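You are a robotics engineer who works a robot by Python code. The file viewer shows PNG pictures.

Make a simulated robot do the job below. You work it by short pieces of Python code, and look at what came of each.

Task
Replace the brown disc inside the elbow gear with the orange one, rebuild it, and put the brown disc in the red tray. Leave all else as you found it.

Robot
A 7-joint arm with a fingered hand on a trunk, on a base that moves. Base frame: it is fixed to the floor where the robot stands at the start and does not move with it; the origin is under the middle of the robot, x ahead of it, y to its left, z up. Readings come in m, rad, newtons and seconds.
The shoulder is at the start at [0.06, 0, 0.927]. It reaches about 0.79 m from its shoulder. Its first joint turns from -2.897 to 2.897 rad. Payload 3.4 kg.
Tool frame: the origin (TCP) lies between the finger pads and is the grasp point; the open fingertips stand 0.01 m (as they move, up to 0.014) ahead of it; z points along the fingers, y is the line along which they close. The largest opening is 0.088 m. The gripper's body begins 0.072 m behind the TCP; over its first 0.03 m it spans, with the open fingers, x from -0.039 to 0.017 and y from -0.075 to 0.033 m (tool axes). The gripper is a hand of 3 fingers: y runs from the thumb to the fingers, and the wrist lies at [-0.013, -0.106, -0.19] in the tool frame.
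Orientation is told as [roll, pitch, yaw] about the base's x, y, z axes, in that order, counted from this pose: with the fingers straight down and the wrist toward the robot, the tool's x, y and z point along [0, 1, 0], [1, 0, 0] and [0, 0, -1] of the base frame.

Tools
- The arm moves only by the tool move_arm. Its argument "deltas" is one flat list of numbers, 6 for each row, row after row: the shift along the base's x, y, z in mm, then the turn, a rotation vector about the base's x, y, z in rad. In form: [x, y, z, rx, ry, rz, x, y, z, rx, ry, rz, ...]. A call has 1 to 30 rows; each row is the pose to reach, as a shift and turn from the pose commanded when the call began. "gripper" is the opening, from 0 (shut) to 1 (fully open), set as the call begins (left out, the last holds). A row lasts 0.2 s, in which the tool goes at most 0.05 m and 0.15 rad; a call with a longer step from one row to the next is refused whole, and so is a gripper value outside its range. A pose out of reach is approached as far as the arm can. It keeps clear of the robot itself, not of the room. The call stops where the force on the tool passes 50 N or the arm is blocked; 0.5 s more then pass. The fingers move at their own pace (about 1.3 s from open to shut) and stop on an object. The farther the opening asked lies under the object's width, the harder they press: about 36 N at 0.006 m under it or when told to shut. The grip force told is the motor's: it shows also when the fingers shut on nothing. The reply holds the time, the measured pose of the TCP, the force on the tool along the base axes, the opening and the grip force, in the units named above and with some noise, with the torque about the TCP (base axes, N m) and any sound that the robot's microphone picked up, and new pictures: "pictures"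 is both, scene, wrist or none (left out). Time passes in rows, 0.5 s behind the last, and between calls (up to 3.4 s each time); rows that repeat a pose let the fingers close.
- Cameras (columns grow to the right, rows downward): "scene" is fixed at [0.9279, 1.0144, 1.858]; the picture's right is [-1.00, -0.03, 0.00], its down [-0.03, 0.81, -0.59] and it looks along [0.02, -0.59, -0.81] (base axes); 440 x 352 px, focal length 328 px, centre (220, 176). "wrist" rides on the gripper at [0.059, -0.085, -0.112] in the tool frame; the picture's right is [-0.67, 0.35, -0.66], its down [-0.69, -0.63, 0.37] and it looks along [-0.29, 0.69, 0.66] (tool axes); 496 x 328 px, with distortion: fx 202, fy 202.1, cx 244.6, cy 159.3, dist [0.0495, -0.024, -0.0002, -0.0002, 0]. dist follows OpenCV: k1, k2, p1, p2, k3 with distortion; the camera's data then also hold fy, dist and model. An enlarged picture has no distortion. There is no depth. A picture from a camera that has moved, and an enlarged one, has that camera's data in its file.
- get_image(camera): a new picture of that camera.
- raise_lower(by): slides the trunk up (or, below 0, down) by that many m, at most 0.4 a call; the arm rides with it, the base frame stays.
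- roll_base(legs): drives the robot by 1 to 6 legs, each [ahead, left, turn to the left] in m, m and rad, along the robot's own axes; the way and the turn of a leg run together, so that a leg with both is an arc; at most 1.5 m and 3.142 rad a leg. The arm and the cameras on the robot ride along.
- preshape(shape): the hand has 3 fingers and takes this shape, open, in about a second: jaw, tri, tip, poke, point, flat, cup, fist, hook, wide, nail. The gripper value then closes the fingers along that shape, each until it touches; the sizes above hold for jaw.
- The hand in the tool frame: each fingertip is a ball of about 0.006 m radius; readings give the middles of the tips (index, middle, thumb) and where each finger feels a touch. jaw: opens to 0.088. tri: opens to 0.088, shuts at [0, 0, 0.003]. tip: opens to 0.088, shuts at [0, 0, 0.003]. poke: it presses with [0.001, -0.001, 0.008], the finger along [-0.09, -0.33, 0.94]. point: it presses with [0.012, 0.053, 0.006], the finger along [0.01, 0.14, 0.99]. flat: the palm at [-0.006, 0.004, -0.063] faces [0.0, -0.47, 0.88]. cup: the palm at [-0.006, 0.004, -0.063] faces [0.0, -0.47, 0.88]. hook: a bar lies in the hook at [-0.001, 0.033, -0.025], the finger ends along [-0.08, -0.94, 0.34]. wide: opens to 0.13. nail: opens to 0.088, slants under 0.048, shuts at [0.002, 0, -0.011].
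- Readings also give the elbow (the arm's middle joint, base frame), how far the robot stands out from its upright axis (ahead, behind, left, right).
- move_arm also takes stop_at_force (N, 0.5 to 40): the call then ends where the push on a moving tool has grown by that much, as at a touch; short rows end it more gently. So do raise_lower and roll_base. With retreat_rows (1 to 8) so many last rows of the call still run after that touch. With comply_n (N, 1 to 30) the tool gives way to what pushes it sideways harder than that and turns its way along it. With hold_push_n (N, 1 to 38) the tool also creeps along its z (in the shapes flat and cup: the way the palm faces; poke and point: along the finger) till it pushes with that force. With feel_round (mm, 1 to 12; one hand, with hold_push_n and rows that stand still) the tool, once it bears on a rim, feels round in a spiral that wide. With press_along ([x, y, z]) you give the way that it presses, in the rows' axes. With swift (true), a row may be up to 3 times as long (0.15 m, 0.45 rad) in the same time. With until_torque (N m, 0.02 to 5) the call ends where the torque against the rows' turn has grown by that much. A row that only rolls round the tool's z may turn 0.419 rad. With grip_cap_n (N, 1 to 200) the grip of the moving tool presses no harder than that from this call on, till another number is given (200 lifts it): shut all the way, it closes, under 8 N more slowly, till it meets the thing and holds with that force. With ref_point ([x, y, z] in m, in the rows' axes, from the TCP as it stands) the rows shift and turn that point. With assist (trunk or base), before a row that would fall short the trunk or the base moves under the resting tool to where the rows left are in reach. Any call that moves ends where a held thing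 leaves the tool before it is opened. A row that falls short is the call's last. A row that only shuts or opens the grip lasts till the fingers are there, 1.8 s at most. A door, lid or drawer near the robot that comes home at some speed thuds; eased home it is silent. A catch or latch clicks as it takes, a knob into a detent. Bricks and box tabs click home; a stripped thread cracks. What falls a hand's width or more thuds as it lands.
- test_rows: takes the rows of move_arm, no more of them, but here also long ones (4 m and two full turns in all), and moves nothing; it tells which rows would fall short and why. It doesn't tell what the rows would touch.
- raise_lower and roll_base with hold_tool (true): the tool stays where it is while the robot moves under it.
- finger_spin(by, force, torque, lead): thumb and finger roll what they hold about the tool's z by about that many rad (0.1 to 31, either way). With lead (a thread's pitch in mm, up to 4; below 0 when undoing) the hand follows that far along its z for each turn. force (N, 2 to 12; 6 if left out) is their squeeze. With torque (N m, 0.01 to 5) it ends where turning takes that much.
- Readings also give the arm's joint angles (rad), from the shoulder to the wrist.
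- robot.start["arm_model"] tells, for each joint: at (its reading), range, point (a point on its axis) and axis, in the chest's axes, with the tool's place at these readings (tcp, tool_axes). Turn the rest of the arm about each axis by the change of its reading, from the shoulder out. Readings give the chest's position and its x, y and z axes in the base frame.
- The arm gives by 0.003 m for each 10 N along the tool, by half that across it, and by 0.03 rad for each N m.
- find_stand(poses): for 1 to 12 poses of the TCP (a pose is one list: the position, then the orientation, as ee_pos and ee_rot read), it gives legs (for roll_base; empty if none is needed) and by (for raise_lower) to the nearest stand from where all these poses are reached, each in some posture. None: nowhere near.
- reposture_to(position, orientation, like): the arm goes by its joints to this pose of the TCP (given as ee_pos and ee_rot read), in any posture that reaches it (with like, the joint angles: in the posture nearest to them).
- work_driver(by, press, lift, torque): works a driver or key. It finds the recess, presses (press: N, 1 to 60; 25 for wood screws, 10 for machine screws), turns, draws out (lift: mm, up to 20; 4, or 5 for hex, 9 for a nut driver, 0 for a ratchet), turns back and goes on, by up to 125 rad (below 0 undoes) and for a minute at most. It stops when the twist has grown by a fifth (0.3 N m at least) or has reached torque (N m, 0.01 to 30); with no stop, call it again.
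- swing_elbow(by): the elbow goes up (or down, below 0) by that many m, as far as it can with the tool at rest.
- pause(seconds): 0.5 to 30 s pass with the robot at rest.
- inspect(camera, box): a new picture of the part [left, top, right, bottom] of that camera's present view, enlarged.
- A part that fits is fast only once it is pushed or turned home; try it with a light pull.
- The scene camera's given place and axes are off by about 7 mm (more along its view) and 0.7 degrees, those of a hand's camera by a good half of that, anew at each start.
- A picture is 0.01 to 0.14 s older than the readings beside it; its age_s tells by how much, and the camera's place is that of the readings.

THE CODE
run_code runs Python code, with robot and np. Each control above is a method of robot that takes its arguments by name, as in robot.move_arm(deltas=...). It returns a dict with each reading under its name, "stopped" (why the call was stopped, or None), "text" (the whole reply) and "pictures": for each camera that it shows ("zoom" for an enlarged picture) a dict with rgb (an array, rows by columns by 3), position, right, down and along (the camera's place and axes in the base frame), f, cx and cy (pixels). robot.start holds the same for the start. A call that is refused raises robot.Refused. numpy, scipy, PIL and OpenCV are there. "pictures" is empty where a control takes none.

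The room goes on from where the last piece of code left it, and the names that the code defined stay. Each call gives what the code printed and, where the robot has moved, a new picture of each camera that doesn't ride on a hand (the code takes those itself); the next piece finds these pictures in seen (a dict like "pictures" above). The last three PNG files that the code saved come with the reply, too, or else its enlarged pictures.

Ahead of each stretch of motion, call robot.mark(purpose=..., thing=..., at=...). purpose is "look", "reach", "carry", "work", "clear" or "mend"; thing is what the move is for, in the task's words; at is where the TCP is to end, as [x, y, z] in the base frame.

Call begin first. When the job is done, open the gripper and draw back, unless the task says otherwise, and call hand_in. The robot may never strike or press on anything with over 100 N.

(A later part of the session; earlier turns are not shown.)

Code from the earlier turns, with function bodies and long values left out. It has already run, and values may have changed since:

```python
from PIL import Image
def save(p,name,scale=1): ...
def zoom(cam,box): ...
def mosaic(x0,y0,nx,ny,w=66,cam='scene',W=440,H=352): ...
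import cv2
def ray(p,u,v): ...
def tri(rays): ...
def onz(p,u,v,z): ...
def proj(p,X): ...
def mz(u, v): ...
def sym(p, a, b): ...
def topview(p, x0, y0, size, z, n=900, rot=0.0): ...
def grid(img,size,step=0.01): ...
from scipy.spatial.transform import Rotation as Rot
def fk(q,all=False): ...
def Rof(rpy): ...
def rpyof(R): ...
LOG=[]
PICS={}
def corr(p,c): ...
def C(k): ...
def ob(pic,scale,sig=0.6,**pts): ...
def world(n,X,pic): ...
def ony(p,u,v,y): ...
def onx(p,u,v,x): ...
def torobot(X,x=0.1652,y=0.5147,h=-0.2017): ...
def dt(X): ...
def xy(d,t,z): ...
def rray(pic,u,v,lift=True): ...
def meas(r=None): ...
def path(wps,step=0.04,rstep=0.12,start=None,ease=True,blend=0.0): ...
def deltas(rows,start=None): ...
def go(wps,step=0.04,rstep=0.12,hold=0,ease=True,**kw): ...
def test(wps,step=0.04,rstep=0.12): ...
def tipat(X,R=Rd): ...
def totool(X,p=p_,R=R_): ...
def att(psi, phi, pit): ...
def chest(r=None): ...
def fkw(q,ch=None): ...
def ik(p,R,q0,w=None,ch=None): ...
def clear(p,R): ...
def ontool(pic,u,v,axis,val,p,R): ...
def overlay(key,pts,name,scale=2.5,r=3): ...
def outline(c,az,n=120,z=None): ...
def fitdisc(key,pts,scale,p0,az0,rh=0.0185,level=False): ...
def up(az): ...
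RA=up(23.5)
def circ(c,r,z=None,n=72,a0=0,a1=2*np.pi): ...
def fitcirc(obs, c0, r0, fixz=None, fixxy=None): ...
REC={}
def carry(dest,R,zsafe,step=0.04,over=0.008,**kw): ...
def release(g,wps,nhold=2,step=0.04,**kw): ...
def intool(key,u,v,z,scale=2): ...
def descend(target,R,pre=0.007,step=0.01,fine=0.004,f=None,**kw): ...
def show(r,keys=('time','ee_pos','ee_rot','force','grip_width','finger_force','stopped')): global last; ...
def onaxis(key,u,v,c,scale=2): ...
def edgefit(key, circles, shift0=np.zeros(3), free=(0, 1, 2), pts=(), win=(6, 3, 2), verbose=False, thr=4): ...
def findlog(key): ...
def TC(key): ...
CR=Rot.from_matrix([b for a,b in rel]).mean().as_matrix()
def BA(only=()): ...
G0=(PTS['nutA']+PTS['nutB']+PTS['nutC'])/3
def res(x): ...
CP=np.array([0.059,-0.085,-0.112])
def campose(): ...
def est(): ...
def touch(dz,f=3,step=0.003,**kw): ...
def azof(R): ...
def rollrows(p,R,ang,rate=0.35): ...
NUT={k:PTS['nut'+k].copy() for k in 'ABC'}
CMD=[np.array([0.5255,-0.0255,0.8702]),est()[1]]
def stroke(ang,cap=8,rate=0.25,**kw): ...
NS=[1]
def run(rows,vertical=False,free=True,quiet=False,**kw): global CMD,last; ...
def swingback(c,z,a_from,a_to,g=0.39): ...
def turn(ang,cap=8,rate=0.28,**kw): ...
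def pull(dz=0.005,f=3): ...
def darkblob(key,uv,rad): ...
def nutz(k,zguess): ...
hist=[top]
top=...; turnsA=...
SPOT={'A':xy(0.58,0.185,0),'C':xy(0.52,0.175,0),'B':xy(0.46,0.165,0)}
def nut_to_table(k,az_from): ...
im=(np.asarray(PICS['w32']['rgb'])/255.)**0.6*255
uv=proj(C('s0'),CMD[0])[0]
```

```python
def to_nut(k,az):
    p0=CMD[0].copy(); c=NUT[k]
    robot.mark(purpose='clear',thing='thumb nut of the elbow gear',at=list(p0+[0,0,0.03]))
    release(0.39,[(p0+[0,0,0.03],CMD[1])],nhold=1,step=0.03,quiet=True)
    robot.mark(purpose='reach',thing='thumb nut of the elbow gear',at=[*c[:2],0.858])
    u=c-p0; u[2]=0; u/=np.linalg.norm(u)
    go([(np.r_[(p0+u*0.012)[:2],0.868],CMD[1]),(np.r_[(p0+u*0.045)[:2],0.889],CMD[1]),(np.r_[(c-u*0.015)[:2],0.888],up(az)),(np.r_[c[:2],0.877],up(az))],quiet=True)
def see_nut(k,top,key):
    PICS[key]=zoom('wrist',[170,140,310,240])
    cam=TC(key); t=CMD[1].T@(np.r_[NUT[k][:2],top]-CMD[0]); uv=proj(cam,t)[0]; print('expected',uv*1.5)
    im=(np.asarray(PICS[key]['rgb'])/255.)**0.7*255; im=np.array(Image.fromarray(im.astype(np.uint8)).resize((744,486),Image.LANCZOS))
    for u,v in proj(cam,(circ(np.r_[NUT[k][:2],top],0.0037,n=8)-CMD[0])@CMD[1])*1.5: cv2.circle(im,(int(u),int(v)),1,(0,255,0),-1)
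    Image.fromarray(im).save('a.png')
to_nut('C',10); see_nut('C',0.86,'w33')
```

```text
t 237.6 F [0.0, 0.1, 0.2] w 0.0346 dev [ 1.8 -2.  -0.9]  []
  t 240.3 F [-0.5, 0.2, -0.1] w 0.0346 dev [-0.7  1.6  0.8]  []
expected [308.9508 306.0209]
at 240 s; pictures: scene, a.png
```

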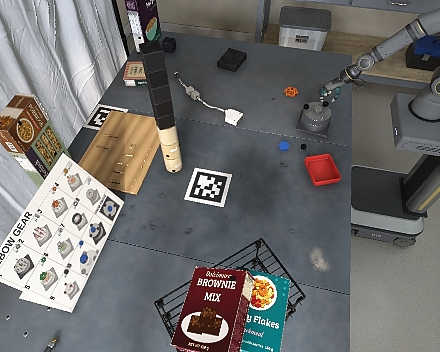

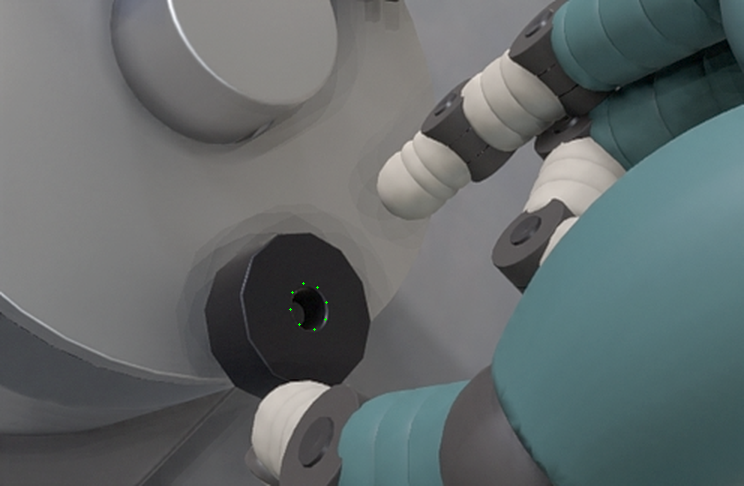

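```python
k='C'; top=0.860
p=np.r_[NUT[k][:2],top-0.0022]
print(robot.test_rows(deltas=deltas([(p,up(10))]+rollrows(p,up(10),np.pi,0.28)))['text'].split('\n')[0])
go([(p,up(10))],0.01,quiet=True)
robot.mark(purpose='work',thing='near thumb nut of the elbow gear',at=list(p))
r=turn(np.pi,cap=15); print(r['torque']); tC=0.5
for i in range(3):
    swingback(NUT[k],top+tC*0.001-0.0022,190,10)
    if i==0: print(nutz(k,top+0.0005))
    r=turn(np.pi); tC+=0.5
swingback(NUT[k],top+tC*0.001-0.0022,190,10); print(tC,nutz(k,top+tC*0.001))
see_nut(k,top+tC*0.001,'w34'); save(PICS['s_n'],'b.png',1.5)
```

```text
every row is in reach
  t 241.2 F [0.8, 0.4, 0.9] w 0.0346 dev [ 0.1 -1.4 -0.6]  []
  t 245.4 F [-0.2, 6.7, 2.1] w 0.0172 dev [-0.1  3.5 -1.7]  []
[0.02, 0.0, -0.04]
  t 249.7 F [0.1, -0.9, 0.6] w 0.0325 dev [ 0.1 -1.1 -0.6]  []
(np.float64(0.8605370420006369), np.float64(4.604812826514648e-05), np.float32(125.99718))
  t 254.0 F [0.9, 0.3, 0.5] w 0.0207 dev [ 0.4  0.8 -0.9]  []
  t 256.8 F [0.4, 0.2, 0.0] w 0.0331 dev [0.6 0.2 0.2]  []
  t 261.1 F [0.0, 1.7, 1.0] w 0.0212 dev [-0.  -0.1 -0.1]  []
  t 264.1 F [0.7, -0.3, -0.7] w 0.0349 dev [-0.9 -0.1 -2.3]  []
  t 268.3 F [0.4, 0.8, 1.7] w 0.0192 dev [-0.   0.5  0.3]  []
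  t 271.2 F [0.5, 0.1, 0.2] w 0.034 dev [-1.1 -0.8  1. ]  []
2.0 (np.float64(0.8620597662361995), np.float64(4.687633863092059e-05), np.float32(125.70013))
expected [385.1323 274.3752]
at 271 s; pictures: scene, a.png, b.png
```

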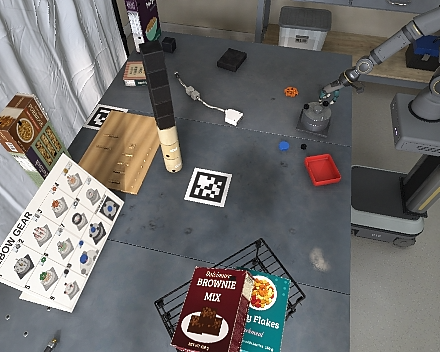

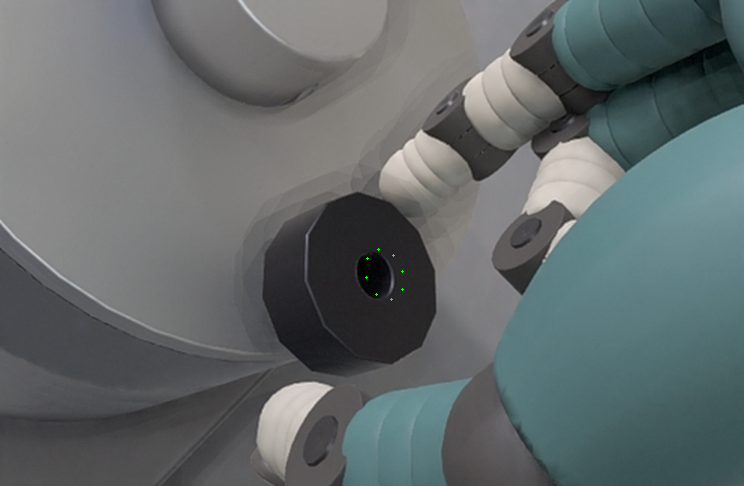

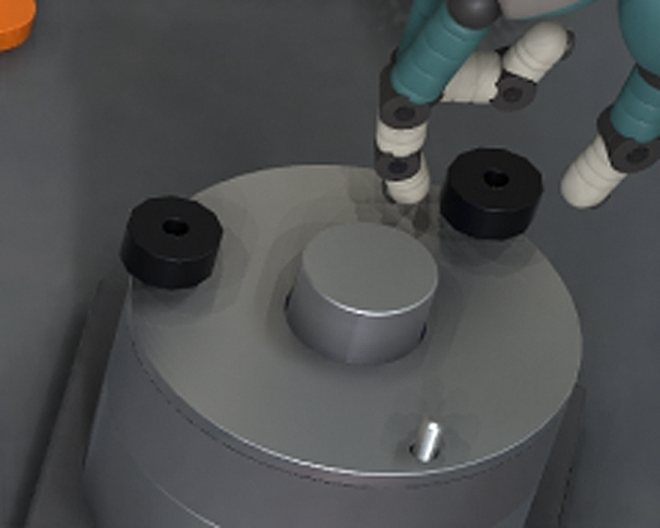

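```python
def undo(k,done,total,a0,a1,first=False):
    n=0
    while True:
        if not (first and n==0): swingback(NUT[k],0.860+done*0.001-0.0022,a1,a0)
        robot.mark(purpose='work',thing='thumb nut of the elbow gear',at=list(CMD[0]))
        r=turn(np.radians(a1-a0),cap=15 if done==0 else 8); done+=(a1-a0)/360; n+=1
        if r['stopped']: print(r['stopped']); return done,False
        if done>=total:
            r=run(path([(CMD[0]+[0,0,0.022],CMD[1])],0.003,ease=False),vertical=True,stop_at_force=4,quiet=True,free=False)
            if not r['stopped']: return done,True
            if done>total+0.9: return done,False
r=turn(np.radians(185)); tC+=185/360
swingback(NUT['C'],0.860+tC*0.001-0.0022,195,8)
tC,ok=undo('C',tC,4.5,8,193,first=True); print(tC,ok)
PICS['s_35']=zoom('scene',[296,86,340,121]); save(PICS['s_35'],'b.png',1.5)
PICS['w35']=zoom('wrist',[170,140,310,240]); im=(np.asarray(PICS['w35']['rgb'])/255.)**0.6*255; Image.fromarray(im.astype(np.uint8)).resize((744,486),Image.LANCZOS).save('a.png')
```

```text
t 275.2 F [3.4, 2.5, 1.8] w 0.023 dev [ 1.  -0.1 -1.5]  []
  t 279.1 F [0.6, 0.2, 0.1] w 0.0348 dev [ 2.  1. -1.]  []
  t 283.3 F [2.1, -0.1, 1.2] w 0.0226 dev [0.9 0.7 0.6]  []
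  t 287.1 F [0.6, -0.2, 0.2] w 0.0347 dev [-0.4  0.2 -0. ]  []
  t 291.3 F [2.7, 1.6, 1.9] w 0.0201 dev [-0.3  1.  -0.1]  []
  t 294.1 F [-0.2, 0.6, -0.5] w 0.0344 dev [-0.2 -0.9  0.6]  []
  t 298.2 F [1.8, 2.3, 2.9] w 0.021 dev [-0.2  1.2  1.6]  []
  t 301.1 F [-0.2, -0.6, -0.2] w 0.0335 dev [1.  0.1 0.7]  []
  t 304.9 F [0.1, 1.4, 0.8] w 0.0209 dev [ 1.   0.4 -0.7]  []
  t 307.6 F [0.1, -0.3, -1.0] w 0.0218 dev [-0.7  0.4 -0.9]  []
4.569444444444445 True
at 308 s; pictures: scene, b.png, a.png
```

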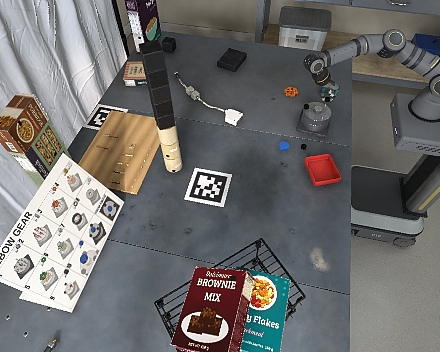

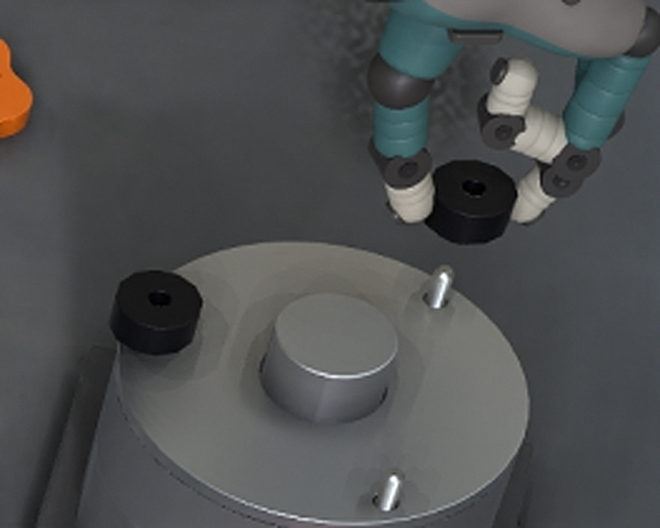

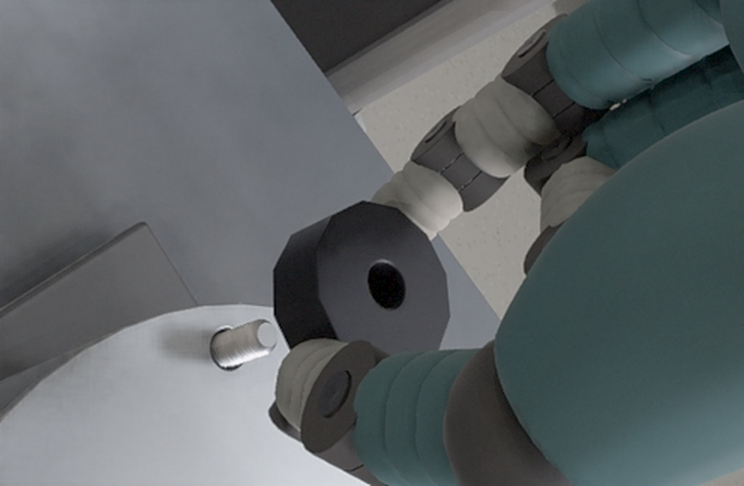

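```python
def nut_to_table(k,az_from):
    d_=SPOT[k].copy(); p0=CMD[0].copy(); zs=0.892
    wps=[(np.r_[(p0+(d_-p0)*0.06)[:2],zs],up(az_from-12)),(np.r_[(p0+(d_-p0)*0.7)[:2],zs],up(az_from*0.3+23.5*0.7)),(np.r_[(p0+(d_-p0)*0.96)[:2],zs-0.012],up(32)),(np.r_[d_[:2],0.85],RA),(np.r_[d_[:2],0.786],RA)]
    rows=path(wps,0.04,0.145)
    robot.mark(purpose='carry',thing='thumb nut of the elbow gear',at=[*d_[:2],0.777])
    r=run(rows,quiet=True)
    r=touch(0.016,quiet=True); print(CMD[0]); REC['nut'+k]=CMD[0].copy()
nut_to_table('C',193)
to_nut('B',-15); see_nut('B',0.8602,'w36')
p=np.r_[NUT['B'][:2],0.858]
for a0,a1 in [(-15,125),(-15,140),(-15,155),(-30,125),(-45,125)]:
    print(a0,a1,robot.test_rows(deltas=deltas(path([(p,up(-15))])+rollrows(p,up(-15),np.radians(a1+15),0.3)+rollrows(p,up(a1),np.radians(a0-a1),0.38)))['text'].split('\n')[0][:120])
```

```text
t 313.1 F [-1.1, 1.2, -0.2] w 0.022 dev [-0.5 -0.2  1.2]  []
  t 315.0 F [1.2, -1.2, 1.3] w 0.0223 dev [-0.1  0.2  3.9] STOP []
[0.5442 0.0692 0.7741]
  t 317.2 F [0.8, -0.3, -0.3] w 0.0344 dev [ 0.1  1.3 -0.2]  []
  t 319.7 F [-0.7, -1.1, 0.4] w 0.0346 dev [-0.5 -0.5 -2.1]  []
expected [309.7373 303.1516]
-15 125 every row is in reach
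-15 140 would fall short: row 11, 12, 13 (row 11: the arm is stretched; short by 0.002 m and 0.07 rad; another posture of the ar
-15 155 would fall short: row 11, 12, 13, 14 (row 11: the arm is stretched; short by 0.002 m and 0.332 rad; another posture of t
-30 125 every row is in reach
-45 125 every row is in reach
at 320 s; pictures: scene, a.png
```

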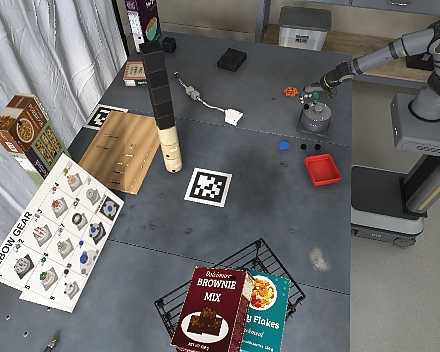

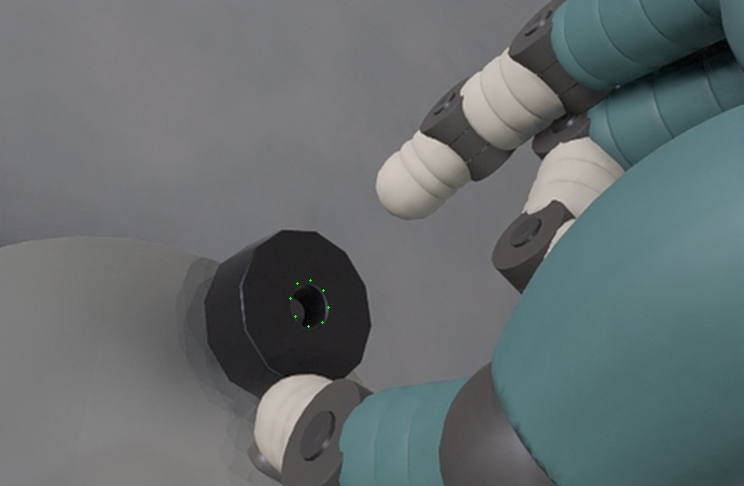

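```python
a0,a1=-60,122
wps=[(np.r_[NUT['B'][:2],0.874],up(a0)),(p,up(a0))]
rows=path(wps,0.01,0.145)
t=robot.test_rows(deltas=deltas(rows+rollrows(p,up(a0),np.radians(a1-a0),0.28)))['text'].split('\n')[0]; print(t)
if 'fall' not in t:
    run(rows,quiet=True); print(last['joint angles'])
    robot.mark(purpose='work',thing='far thumb nut of the elbow gear',at=list(p))
    r=turn(np.radians(a1-a0),cap=15); tB=(a1-a0)/360; print(last['joint angles'])
    swingback(NUT['B'],0.860+tB*0.001-0.0022,a1,a0); print(last['joint angles'],nutz('B',0.8607))
    see_nut('B',0.8607,'w37'); save(PICS['s_n'],'b.png',1.5)
```

```text
every row is in reach
  t 321.9 F [0.6, -0.1, -0.5] w 0.0346 dev [-0.8  0.5 -1.8]  []
[-0.874, 0.869, -0.78, 1.513, -0.093, 0.806, 1.457]
  t 326.2 F [6.6, 1.4, 0.7] w 0.0182 dev [1.9 0.7 0.1]  []
[0.26, 1.395, 1.014, 0.494, -0.396, 1.73, -1.955]
  t 331.1 F [-0.2, 0.0, -0.2] w 0.0348 dev [-1.   0.9  0.1]  []
[-0.812, 0.829, -0.681, 1.504, -0.208, 0.824, 1.531] (np.float64(0.8605927017944066), np.float64(0.0002867232917135757), np.float32(130.32584))
expected [387.1236 273.8066]
at 331 s; pictures: scene, a.png, b.png
```

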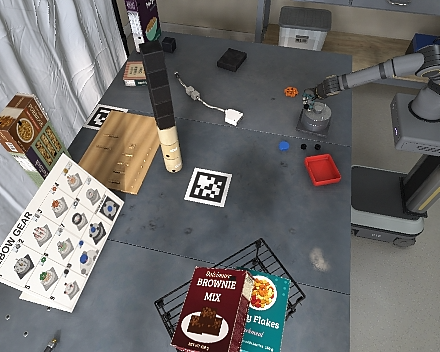

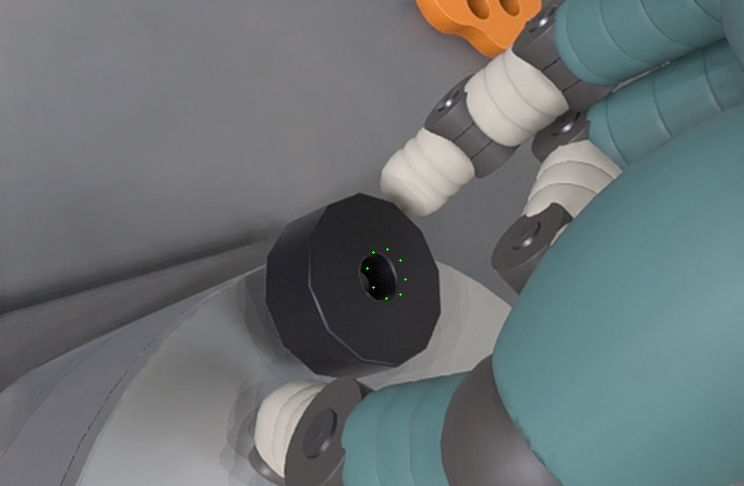

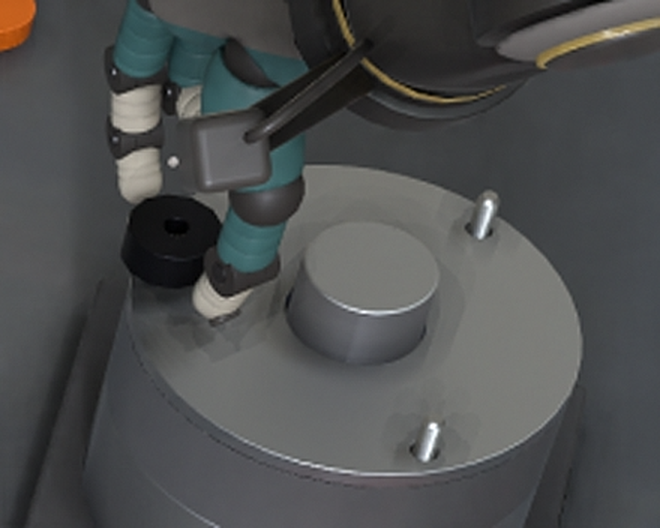

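```python
tB,ok=undo('B',tB,4.5,-60,122,first=True); print(tB,ok)
PICS['s_38']=zoom('scene',[290,86,336,123]); save(PICS['s_38'],'b.png',1.5)
PICS['w38']=zoom('wrist',[170,140,310,240]); im=(np.asarray(PICS['w38']['rgb'])/255.)**0.6*255; Image.fromarray(im.astype(np.uint8)).resize((744,486),Image.LANCZOS).save('a.png')
```

```text
t 335.3 F [5.3, -0.6, 0.4] w 0.0211 dev [ 1.3  0.1 -0.2]  []
  t 339.4 F [0.0, 0.4, 0.0] w 0.0345 dev [ 0.5 -0.   0.4]  []
  t 343.9 F [1.7, 1.8, 2.6] w 0.02 dev [ 1.2 -0.7  0.3]  []
  t 346.7 F [-0.6, 0.0, -0.8] w 0.0334 dev [-0.1  1.1  0.8]  []
  t 350.9 F [3.7, 1.9, 4.4] w 0.0199 dev [-0.4  0.4  0.4]  []
  t 354.7 F [0.3, -0.2, -0.1] w 0.0343 dev [ 0.2 -0.2 -0.6]  []
  t 359.1 F [0.4, 1.6, 1.0] w 0.0206 dev [ 2.1 -0.3 -0.9]  []
  t 361.9 F [0.9, 0.3, 0.6] w 0.0331 dev [-0.  -0.8 -0.1]  []
  t 365.9 F [2.4, 2.5, 1.1] w 0.0202 dev [ 0.8  1.2 -0.1]  []
  t 369.6 F [-0.1, -0.8, -0.8] w 0.0367 dev [-0.4  0.3 -0.5]  []
  t 373.7 F [2.2, 2.4, 1.3] w 0.0236 dev [-0.6 -1.1 -0.1]  []
  t 377.4 F [0.2, -0.3, -0.4] w 0.0324 dev [0.3 0.1 0.6]  []
  t 381.6 F [0.9, -0.4, 2.1] w 0.0167 dev [-0.3 -0.   0.2]  []
  t 385.5 F [-0.3, 0.1, -0.5] w 0.0335 dev [-0.8  0.9 -0.1]  []
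  t 389.6 F [0.9, 2.6, 1.4] w 0.0222 dev [ 0.3 -0.7  0.9]  []
  t 391.6 F [0.2, 0.6, -0.6] w 0.022 dev [-0.5 -2.7 -1.2]  []
4.55 True
at 392 s; pictures: scene, b.png, a.png
```

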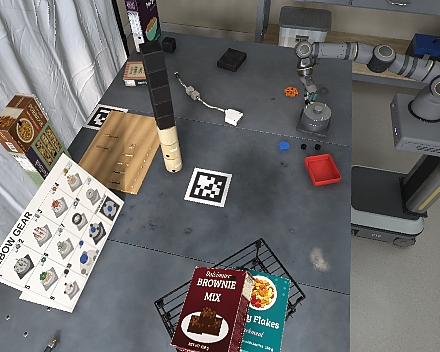

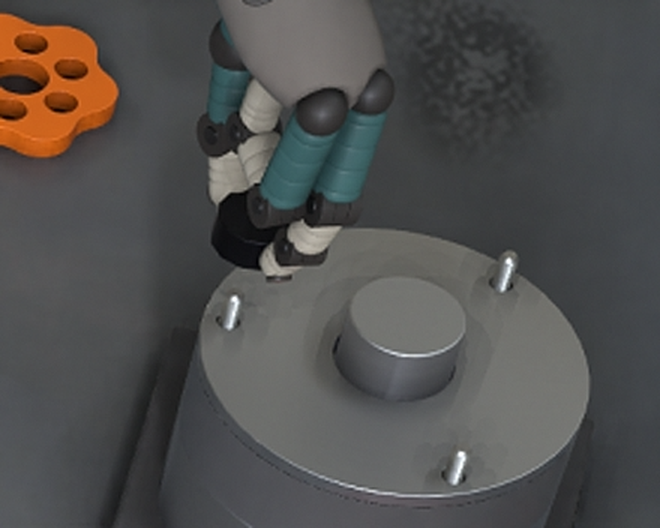

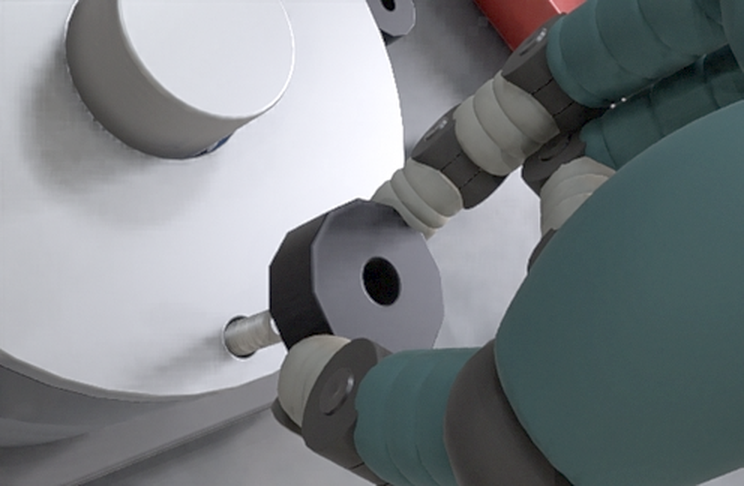

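```python
nut_to_table('B',122)
G=G0.copy()
p0=CMD[0].copy()
robot.mark(purpose='clear',thing='thumb nut of the elbow gear',at=list(p0+[0,0,0.03]))
release(0.6,[(p0+[0,0,0.03],CMD[1])],nhold=1,step=0.03,quiet=True)
robot.mark(purpose='reach',thing='lid and ring of the elbow gear',at=[*G[:2],0.822])
u=G-p0; u[2]=0; u/=np.linalg.norm(u)
go([(np.r_[(p0+u*0.015)[:2],0.865],RA),(np.r_[(p0+u*0.06)[:2],0.885],RA),(np.r_[G[:2],0.88],RA)],gripper=1.0,quiet=True)
r=robot.preshape(shape='wide'); show(r); print(r['fingertips'])
PICS['w39']=robot.get_image(camera='wrist')['pictures']['wrist']; save(PICS['w39'],'a.png',2)
PICS['s_39']=zoom('scene',[285,72,355,128]); save(PICS['s_39'],'b.png',2)
```

```text
t 395.7 F [0.1, 0.0, 0.4] w 0.0212 dev [-0.3 -0.9 -0.6]  []
  t 397.4 F [-1.0, 0.5, 1.0] w 0.0213 dev [ 0.4 -0.7  6.4] STOP []
[0.4834 0.0711 0.7763]
  t 399.8 F [0.3, -0.5, 0.5] w 0.0522 dev [-1.7 -1.4 -1.1]  []
  t 402.0 F [-0.4, 0.5, -0.5] w 0.0791 dev [ 1.7 -1.5  2.7]  []
time: 403.0 | ee_pos: [0.5383, -0.0811, 0.8816] | ee_rot: [0.001, 0.002, 0.214] | force: [0.5, 1.0, -0.3] | grip_w: 0.1273 | finger: 0.1 | stoppe: None
[[0.0048, 0.069, -0.0096], [-0.0103, 0.0685, -0.0101], [-0.0017, -0.0701, -0.0121]]
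at 403 s; pictures: scene, a.png, b.png
```

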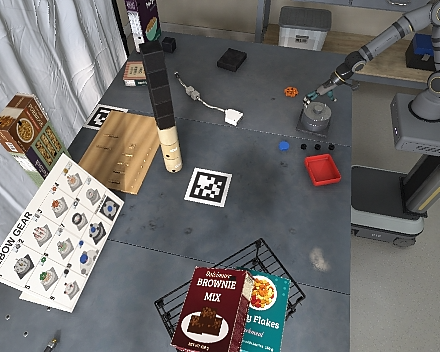

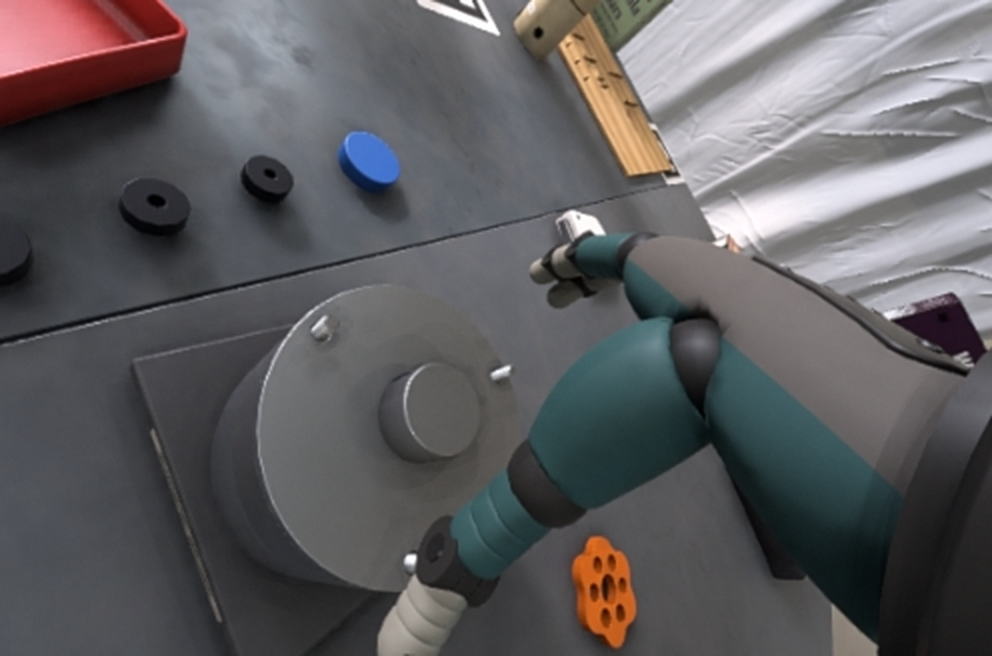

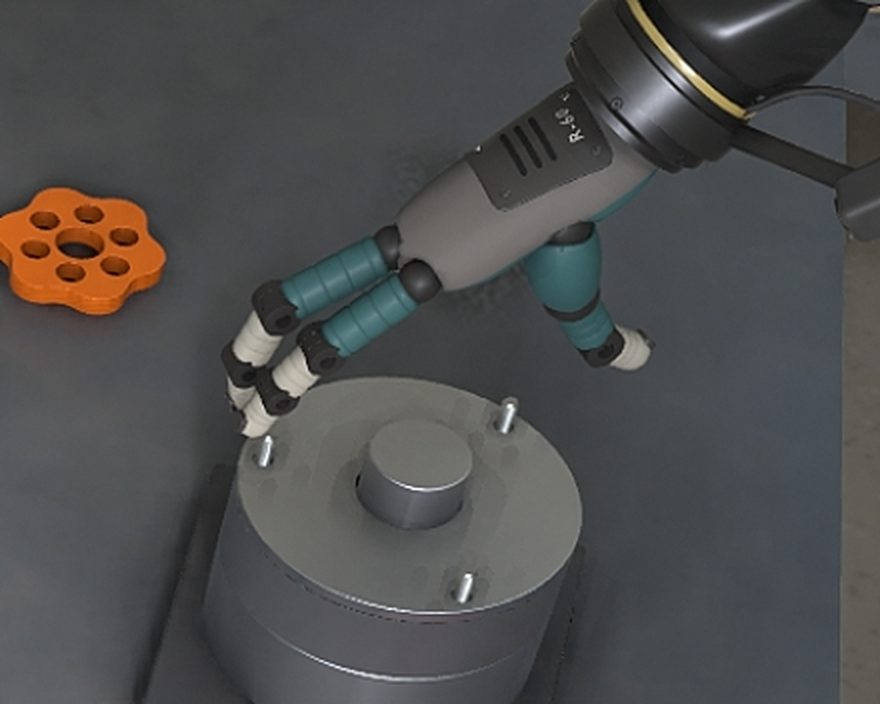

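```python
def snap(key,box):
    z=zoom('wrist',box); q=dict(z)
    q['position']=CMD[0]+CMD[1]@CP; q['right'],q['down'],q['along']=(CMD[1]@CR).T
    PICS[key]=q; return key
def view(key,groups,name='a.png',scale=2,gam=0.75,r=1.3):
    p=C(key); im=(np.asarray(p['rgb'])/255.)**gam*255
    im=np.array(Image.fromarray(im.astype(np.uint8)).resize((int(im.shape[1]*scale),int(im.shape[0]*scale)),Image.LANCZOS))
    cols=[(0,255,0),(255,0,255),(0,255,255),(255,255,0),(255,0,0)]
    for k,grp in enumerate(groups):
        for u,v in proj(p,np.array(grp))*scale:
            if abs(u)<5000 and abs(v)<5000: cv2.circle(im,(int(round(u*8-4)),int(round(v*8-4))),int(r*8),cols[k%5],-1,cv2.LINE_AA,3)
    Image.fromarray(im).save(name)
snap('w40',[100,135,290,305])
LID=(np.r_[G[:2],0.8441],0.0599)
s=edgefit('w40',[(LID[0],LID[1],0,215)],verbose=True)
view('w40',[circ(*LID)+s,np.vstack([circ(NUT[k],0.0034,0.8441,8) for k in 'ABC'])+s,[np.r_[NUT[k][:2],0.857]+s for k in 'ABC'],circ(G,0.018,0.8625,36)+s],scale=2.5)
```

```text
w40 n 42 med 0.21 shift mm [-1.1771  1.3352 -1.0907]
at 403 s; pictures: a.png
```

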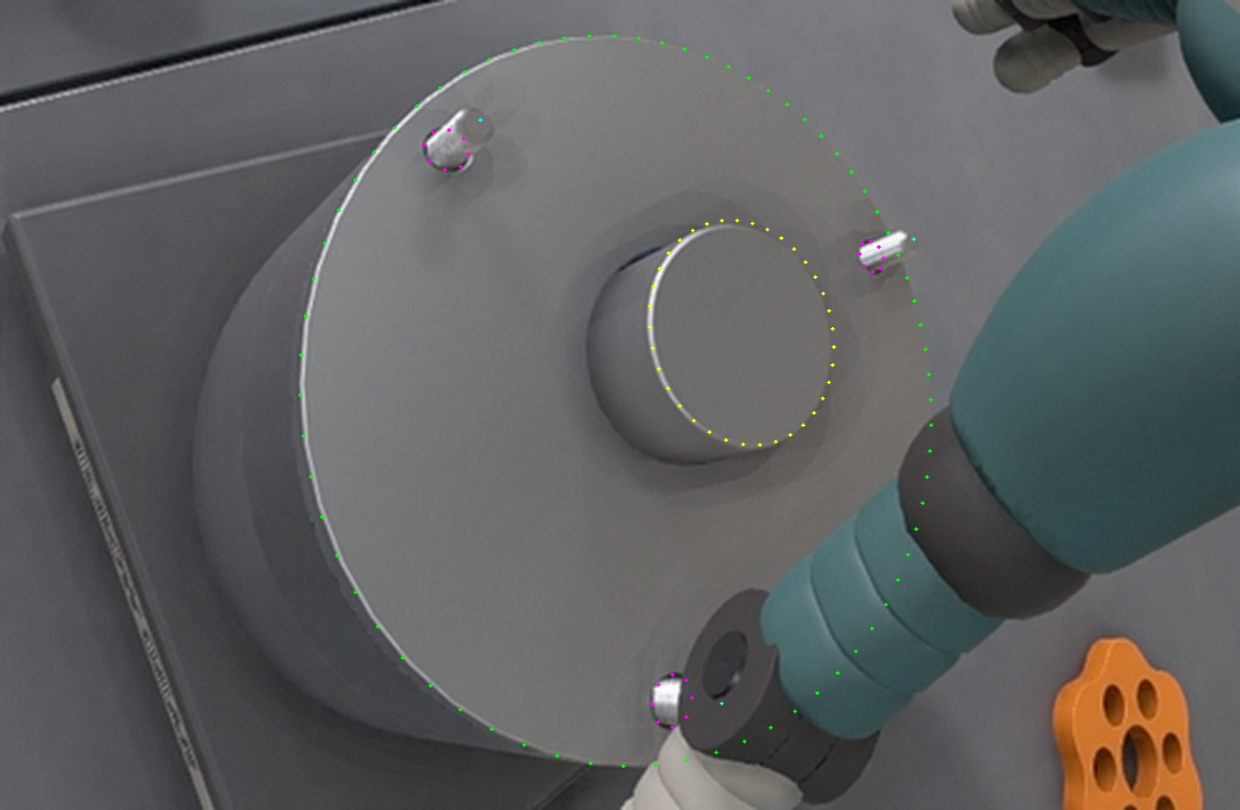

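```python
def sync(s): CMD[0]=CMD[0]-s; NS[0]=8
def run(rows,vertical=False,free=True,quiet=True,**kw):
    global CMD,last
    r=robot.move_arm(deltas=deltas(rows),**kw)
    last=r; LOG.append({k:v for k,v in r.items() if k!='pictures'})
    p,R=est(); dev=p-rows[-1][0]; drot=Rot.from_matrix(R@rows[-1][1].T).as_rotvec()
    special='hold_push_n' in kw or 'comply_n' in kw
    if np.linalg.norm(rows[-1][0]-CMD[0])>0.06: NS[0]=min(NS[0],3)
    if r['stopped'] and vertical and not special:
        CMD=[np.r_[rows[-1][0][:2],p[2]],rows[-1][1].copy()]; NS[0]=min(NS[0],3)
    elif r['stopped'] or special: CMD=[p,R]; NS[0]=1
    else:
        k=1/(NS[0]+1) if (free and NS[0]<8) else 0; kr=0.2 if free else 0
        if NS[0]<4: NS[0]+=int(free)
        CMD=[rows[-1][0]+k*dev,Rot.from_rotvec(kr*drot).as_matrix()@rows[-1][1]]
    print('  t',r['time'],'F',r['force'],'w',r['grip_width'],'f',r['finger_force'],'at',p,'dev',(dev*1000).round(1),('STOP '+r['stopped'][:70]) if r['stopped'] else '',[l for l in r['text'].split('\n') if l.startswith(('heard','mean','felt','sank','went'))])
    return r
def grip(cap,g=0.0): 
    r=run([(CMD[0].copy(),CMD[1].copy())],gripper=g,grip_cap_n=cap,free=False); print('   ',[l for l in r['text'].split('\n') if l.startswith(('touch','fingertips'))]); return r
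def down(p,f=3,step=0.004,**kw): return run(path([(np.array(p,float),CMD[1])],step,ease=False),vertical=True,stop_at_force=f,**kw)
sync(s)
pl=np.r_[G[:2],0.835]+RA@[0.002,-0.0015,0]
r=go([(pl+[0,0,0.02],RA),(pl+[0,0,0.012],RA)],0.015)
r=down(pl)
if not r['stopped']: r=grip(14)
snap('w41',[100,110,330,328]); view('w41',[circ(*LID)])
PICS['s_41']=zoom('scene',[290,85,345,129]); save(PICS['s_41'],'b.png',2)
```

```text
t 404.1 F [0.1, -0.3, 0.4] w 0.1295 f 0.0 at [ 0.5356 -0.0773  0.8453] dev [-1.2 -0.2 -1.7]  []
  t 405.5 F [0.4, -0.1, 0.4] w 0.1295 f 0.0 at [ 0.5358 -0.0756  0.8337] dev [-1.   1.5 -1.3]  []
  t 406.8 F [1.1, -0.8, 0.9] w 0.121 f 5.0 at [ 0.5359 -0.0757  0.8335] dev [-0.8  1.4 -1.5]  ['mean force: [0.27, 0.03, 0.49]']
    ['fingertips: [[0.0042, 0.0643, -0.0081], [-0.01, 0.0669, -0.008], [-0.0005, -0.0642, -0.0074]]']
at 407 s; pictures: scene, a.png, b.png
```

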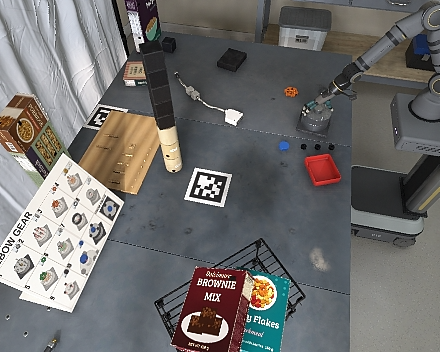

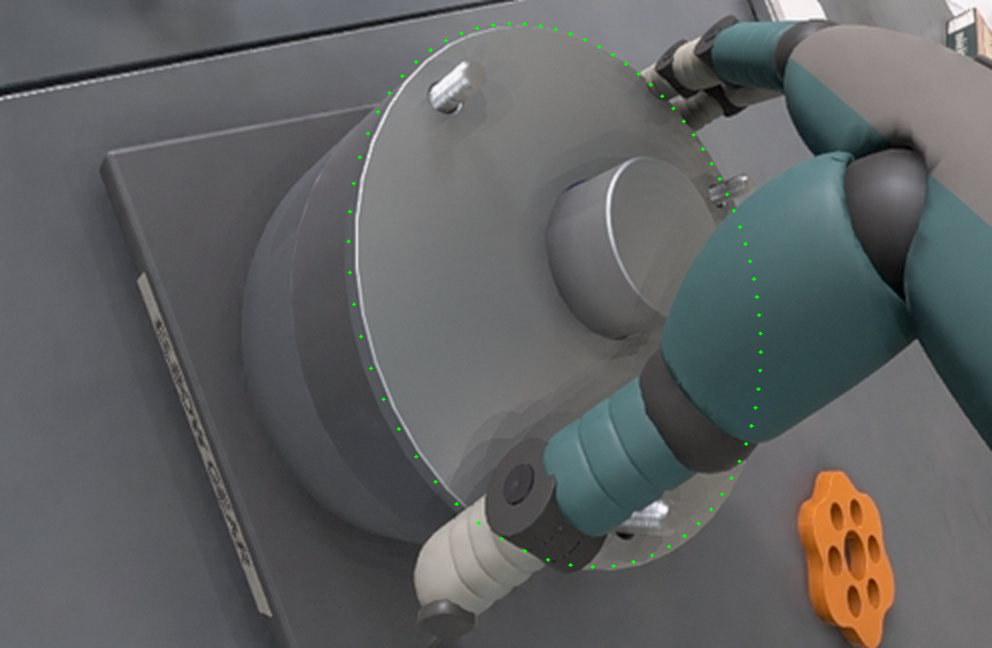

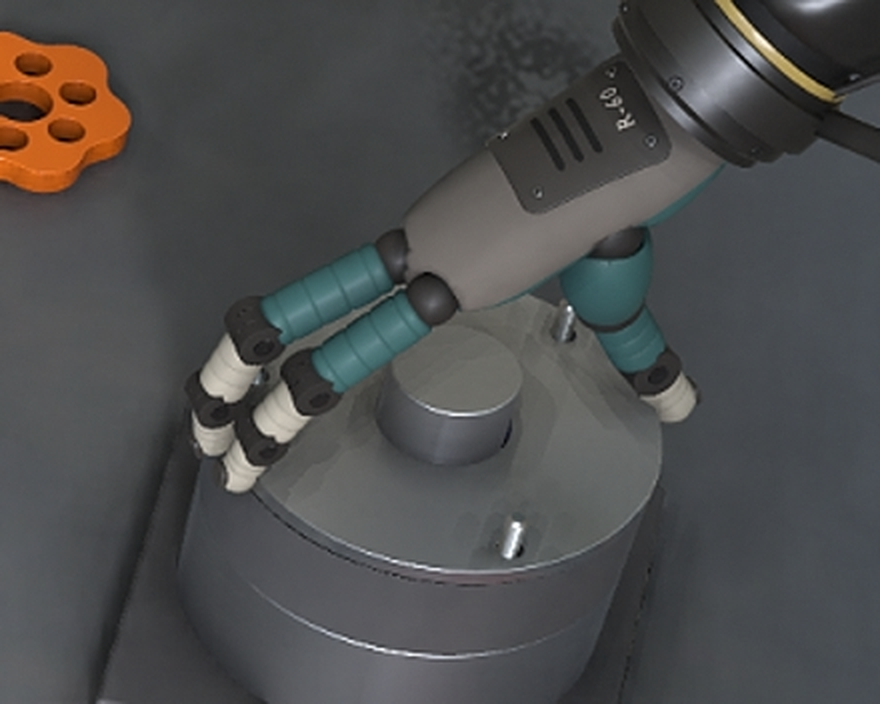

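```python
r=robot.pause(seconds=0.6); print(r['finger_force'],r['grip_width'],r['fingertips'],[l for l in r['text'].split('\n') if l.startswith(('touch','mean'))])
REC['lid_grasp']=[CMD[0].copy(),CMD[1].copy()]
robot.mark(purpose='carry',thing='lid of the elbow gear',at=list(CMD[0]+[0,0,0.04]))
r=run(path([(CMD[0]+[0,0,0.007],CMD[1])],0.002,ease=False),free=False); print(r['fingertips'],[l for l in r['text'].split('\n') if l.startswith(('touch','mean'))])
snap('w42',[100,110,330,328]); view('w42',[circ(*LID)])
PICS['s_42']=zoom('scene',[290,85,345,129]); save(PICS['s_42'],'b.png',2)
```

```text
10.7 0.1186 [[0.005, 0.0629, -0.0075], [-0.0094, 0.0652, -0.0066], [-0.0003, -0.0609, -0.0056]] ['mean force: [0.38, -0.31, 1.82]', 'touch: [[0.0047, 0.061, -0.0093], [-0.0096, 0.0624, -0.0071], [-0.0009, -0.0571, -0.0076]]']
  t 408.5 F [-0.8, 0.7, 7.0] w 0.1091 f 7.4 at [ 0.5362 -0.0758  0.843 ] dev [-0.6  1.3  1. ] STOP stopped in row 4: the force on the tool passed its limit at 76 N (the  []
[[0.0056, 0.058, -0.0028], [-0.0086, 0.0611, -0.0037], [0.0002, -0.0559, -0.0037]] ['touch: [[0.0055, 0.058, 0.0013], [-0.0096, 0.0616, 0.0008], [0.0001, -0.0561, -0.0008]]']
at 409 s; hardest force stop 76 N; pictures: scene, a.png, b.png
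```

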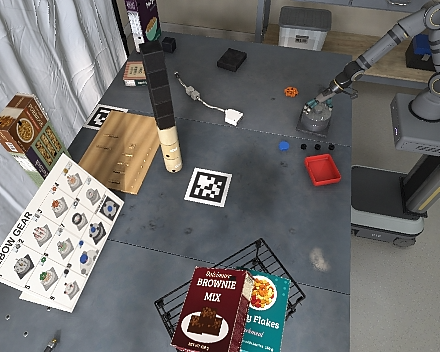

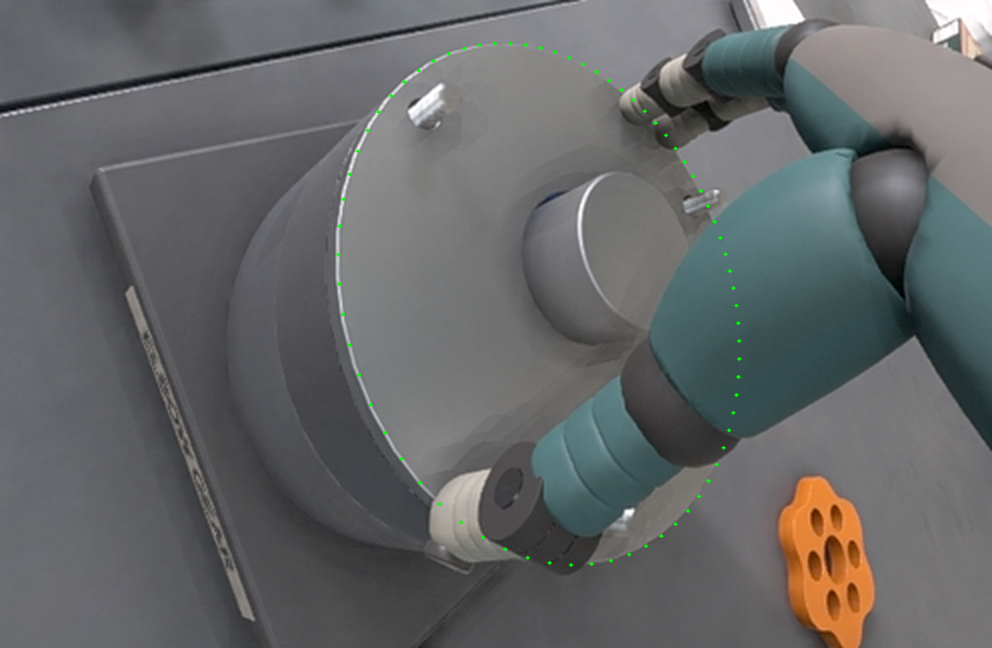

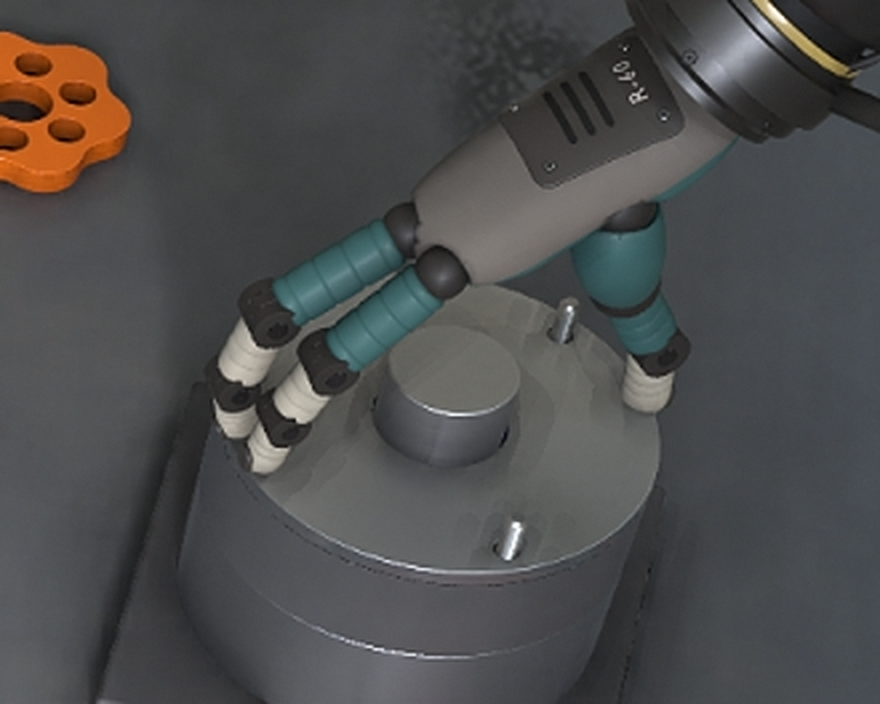

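```python
print(last['stopped'])
robot.mark(purpose='mend',thing='lid of the elbow gear',at=[*G[:2],0.885])
p0=CMD[0].copy()
ph=np.r_[G[:2],0.885]+RA@[0.002,0,0]
r=run([(p0+[0,0,0.003],CMD[1]),(p0+[0,0,0.012],RA)]+path([(ph,RA)],0.02,start=(p0+[0,0,0.012],RA)),gripper=1.0)
r=robot.preshape(shape='jaw'); show(r)
snap('w43',[100,135,290,305])
s=edgefit('w43',[(LID[0],LID[1],0,200)],verbose=True)
s2=edgefit('w43',[(np.r_[G[:2],0.8625],0.0178,0,360)],shift0=s,free=(0,1),verbose=True)
view('w43',[circ(*LID)+s,np.vstack([circ(NUT[k],0.0034,0.8441,8) for k in 'ABC'])+s,[np.r_[NUT[k][:2],0.8555]+s for k in 'ABC'],circ(G,0.0178,0.8625,36)+s2],scale=2)
PICS['s_43']=zoom('scene',[296,92,336,124]); save(PICS['s_43'],'b.png',1.5)
```

```text
stopped in row 4: the force on the tool passed its limit at 76 N (the readings are from after the stop); the commanded pose is now the measured one
  t 409.9 F [0.3, -0.4, -0.2] w 0.13 f 0.1 at [ 0.5387 -0.0747  0.882 ] dev [ 0.5  2.1 -3. ]  []
time: 410.8 | ee_pos: [0.5382, -0.0756, 0.8815] | ee_rot: [-0.001, 0.001, 0.208] | force: [0.3, 0.9, -0.5] | grip_w: 0.0862 | finger: 0.1 | stoppe: None
    ['stops so far: 1, the hardest at 76 N']
w43 n 38 med 0.24 shift mm [-0.4414 -0.4315  0.8919]
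w43 n 89 med 0.26 shift mm [-1.0093 -0.7409  0.8919]
at 411 s; pictures: scene, a.png, b.png
```

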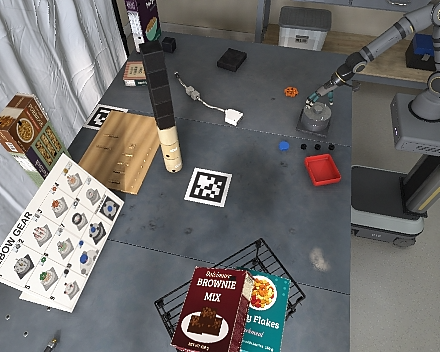

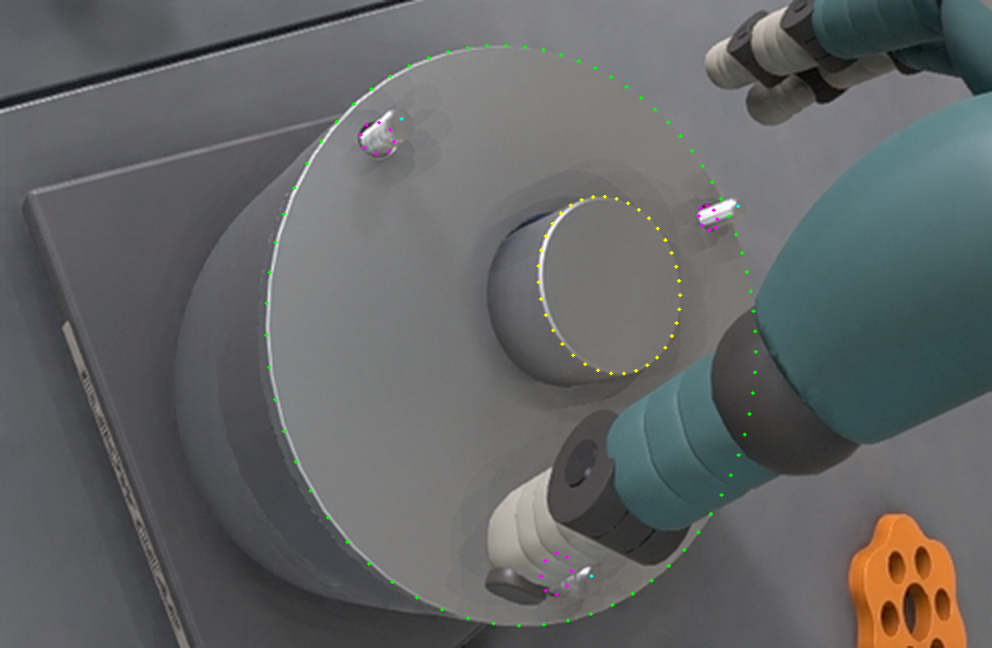

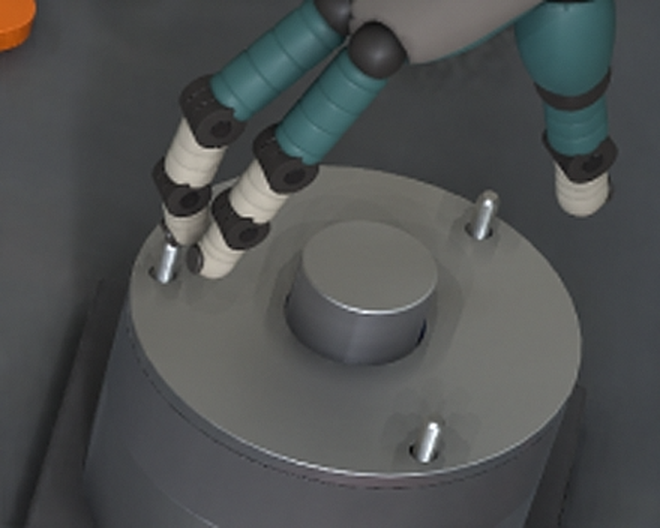

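```python
sync(s); HUB0=G+(s2-s); print(HUB0)
ph=np.r_[HUB0[:2],0.8585]+RA@[0.002,0,0]
robot.mark(purpose='reach',thing='output hub with the lid',at=list(ph))
r=go([(ph+[0,0,0.008],RA)],0.012,gripper=0.58)
r=down(ph)
snap('w44',[100,120,300,315])
r=grip(16)
snap('w45',[100,120,300,315]); REC['hub_grasp']=[CMD[0].copy(),CMD[1].copy()]
s45=edgefit('w45',[(LID[0],LID[1],20,200)],verbose=True)
robot.mark(purpose='carry',thing='output hub with the lid',at=list(CMD[0]+[0,0,0.052]))
r=run(path([(CMD[0]+[0,0,0.012],CMD[1])],0.003,ease=False),vertical=True,stop_at_force=10,free=False)
snap('w46',[100,120,300,315]); view('w46',[circ(*LID)])
PICS['s_46']=zoom('scene',[294,88,338,123]); save(PICS['s_46'],'b.png',2)
```

```text
[ 0.5381 -0.079   0.86  ]
  t 411.7 F [0.0, 0.5, -0.7] w 0.056 f 0.1 at [ 0.5379 -0.0776  0.8653] dev [ 0.2 -0.6 -1.2]  []
  t 412.8 F [0.4, 0.1, -0.9] w 0.0526 f 0.0 at [ 0.5371 -0.0777  0.8576] dev [-0.6 -0.7 -0.9]  []
  t 414.6 F [-0.3, -0.1, -0.4] w 0.0311 f 12.3 at [ 0.5374 -0.0782  0.8566] dev [-0.3 -1.2 -1.9]  ['mean force: [0.11, 0.0, 0.14]']
    ['fingertips: [[0.0046, 0.0231, 0.0026], [-0.0091, 0.0206, 0.003], [0.0, -0.0189, 0.0022]]', 'touch: [[0.0053, 0.0199, 0.0031], [-0.0078, 0.0187, 0.0029], [0.0006, -0.0152, 0.002]]']
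w45 n 37 med 0.24 shift mm [0.6096 1.8267 0.2832]
  t 416.0 F [0.6, -0.4, -1.7] w 0.0261 f 16.3 at [ 0.5365 -0.0783  0.8689] dev [-1.1 -1.2 -1.6]  []
at 416 s; pictures: scene, a.png, b.png
```

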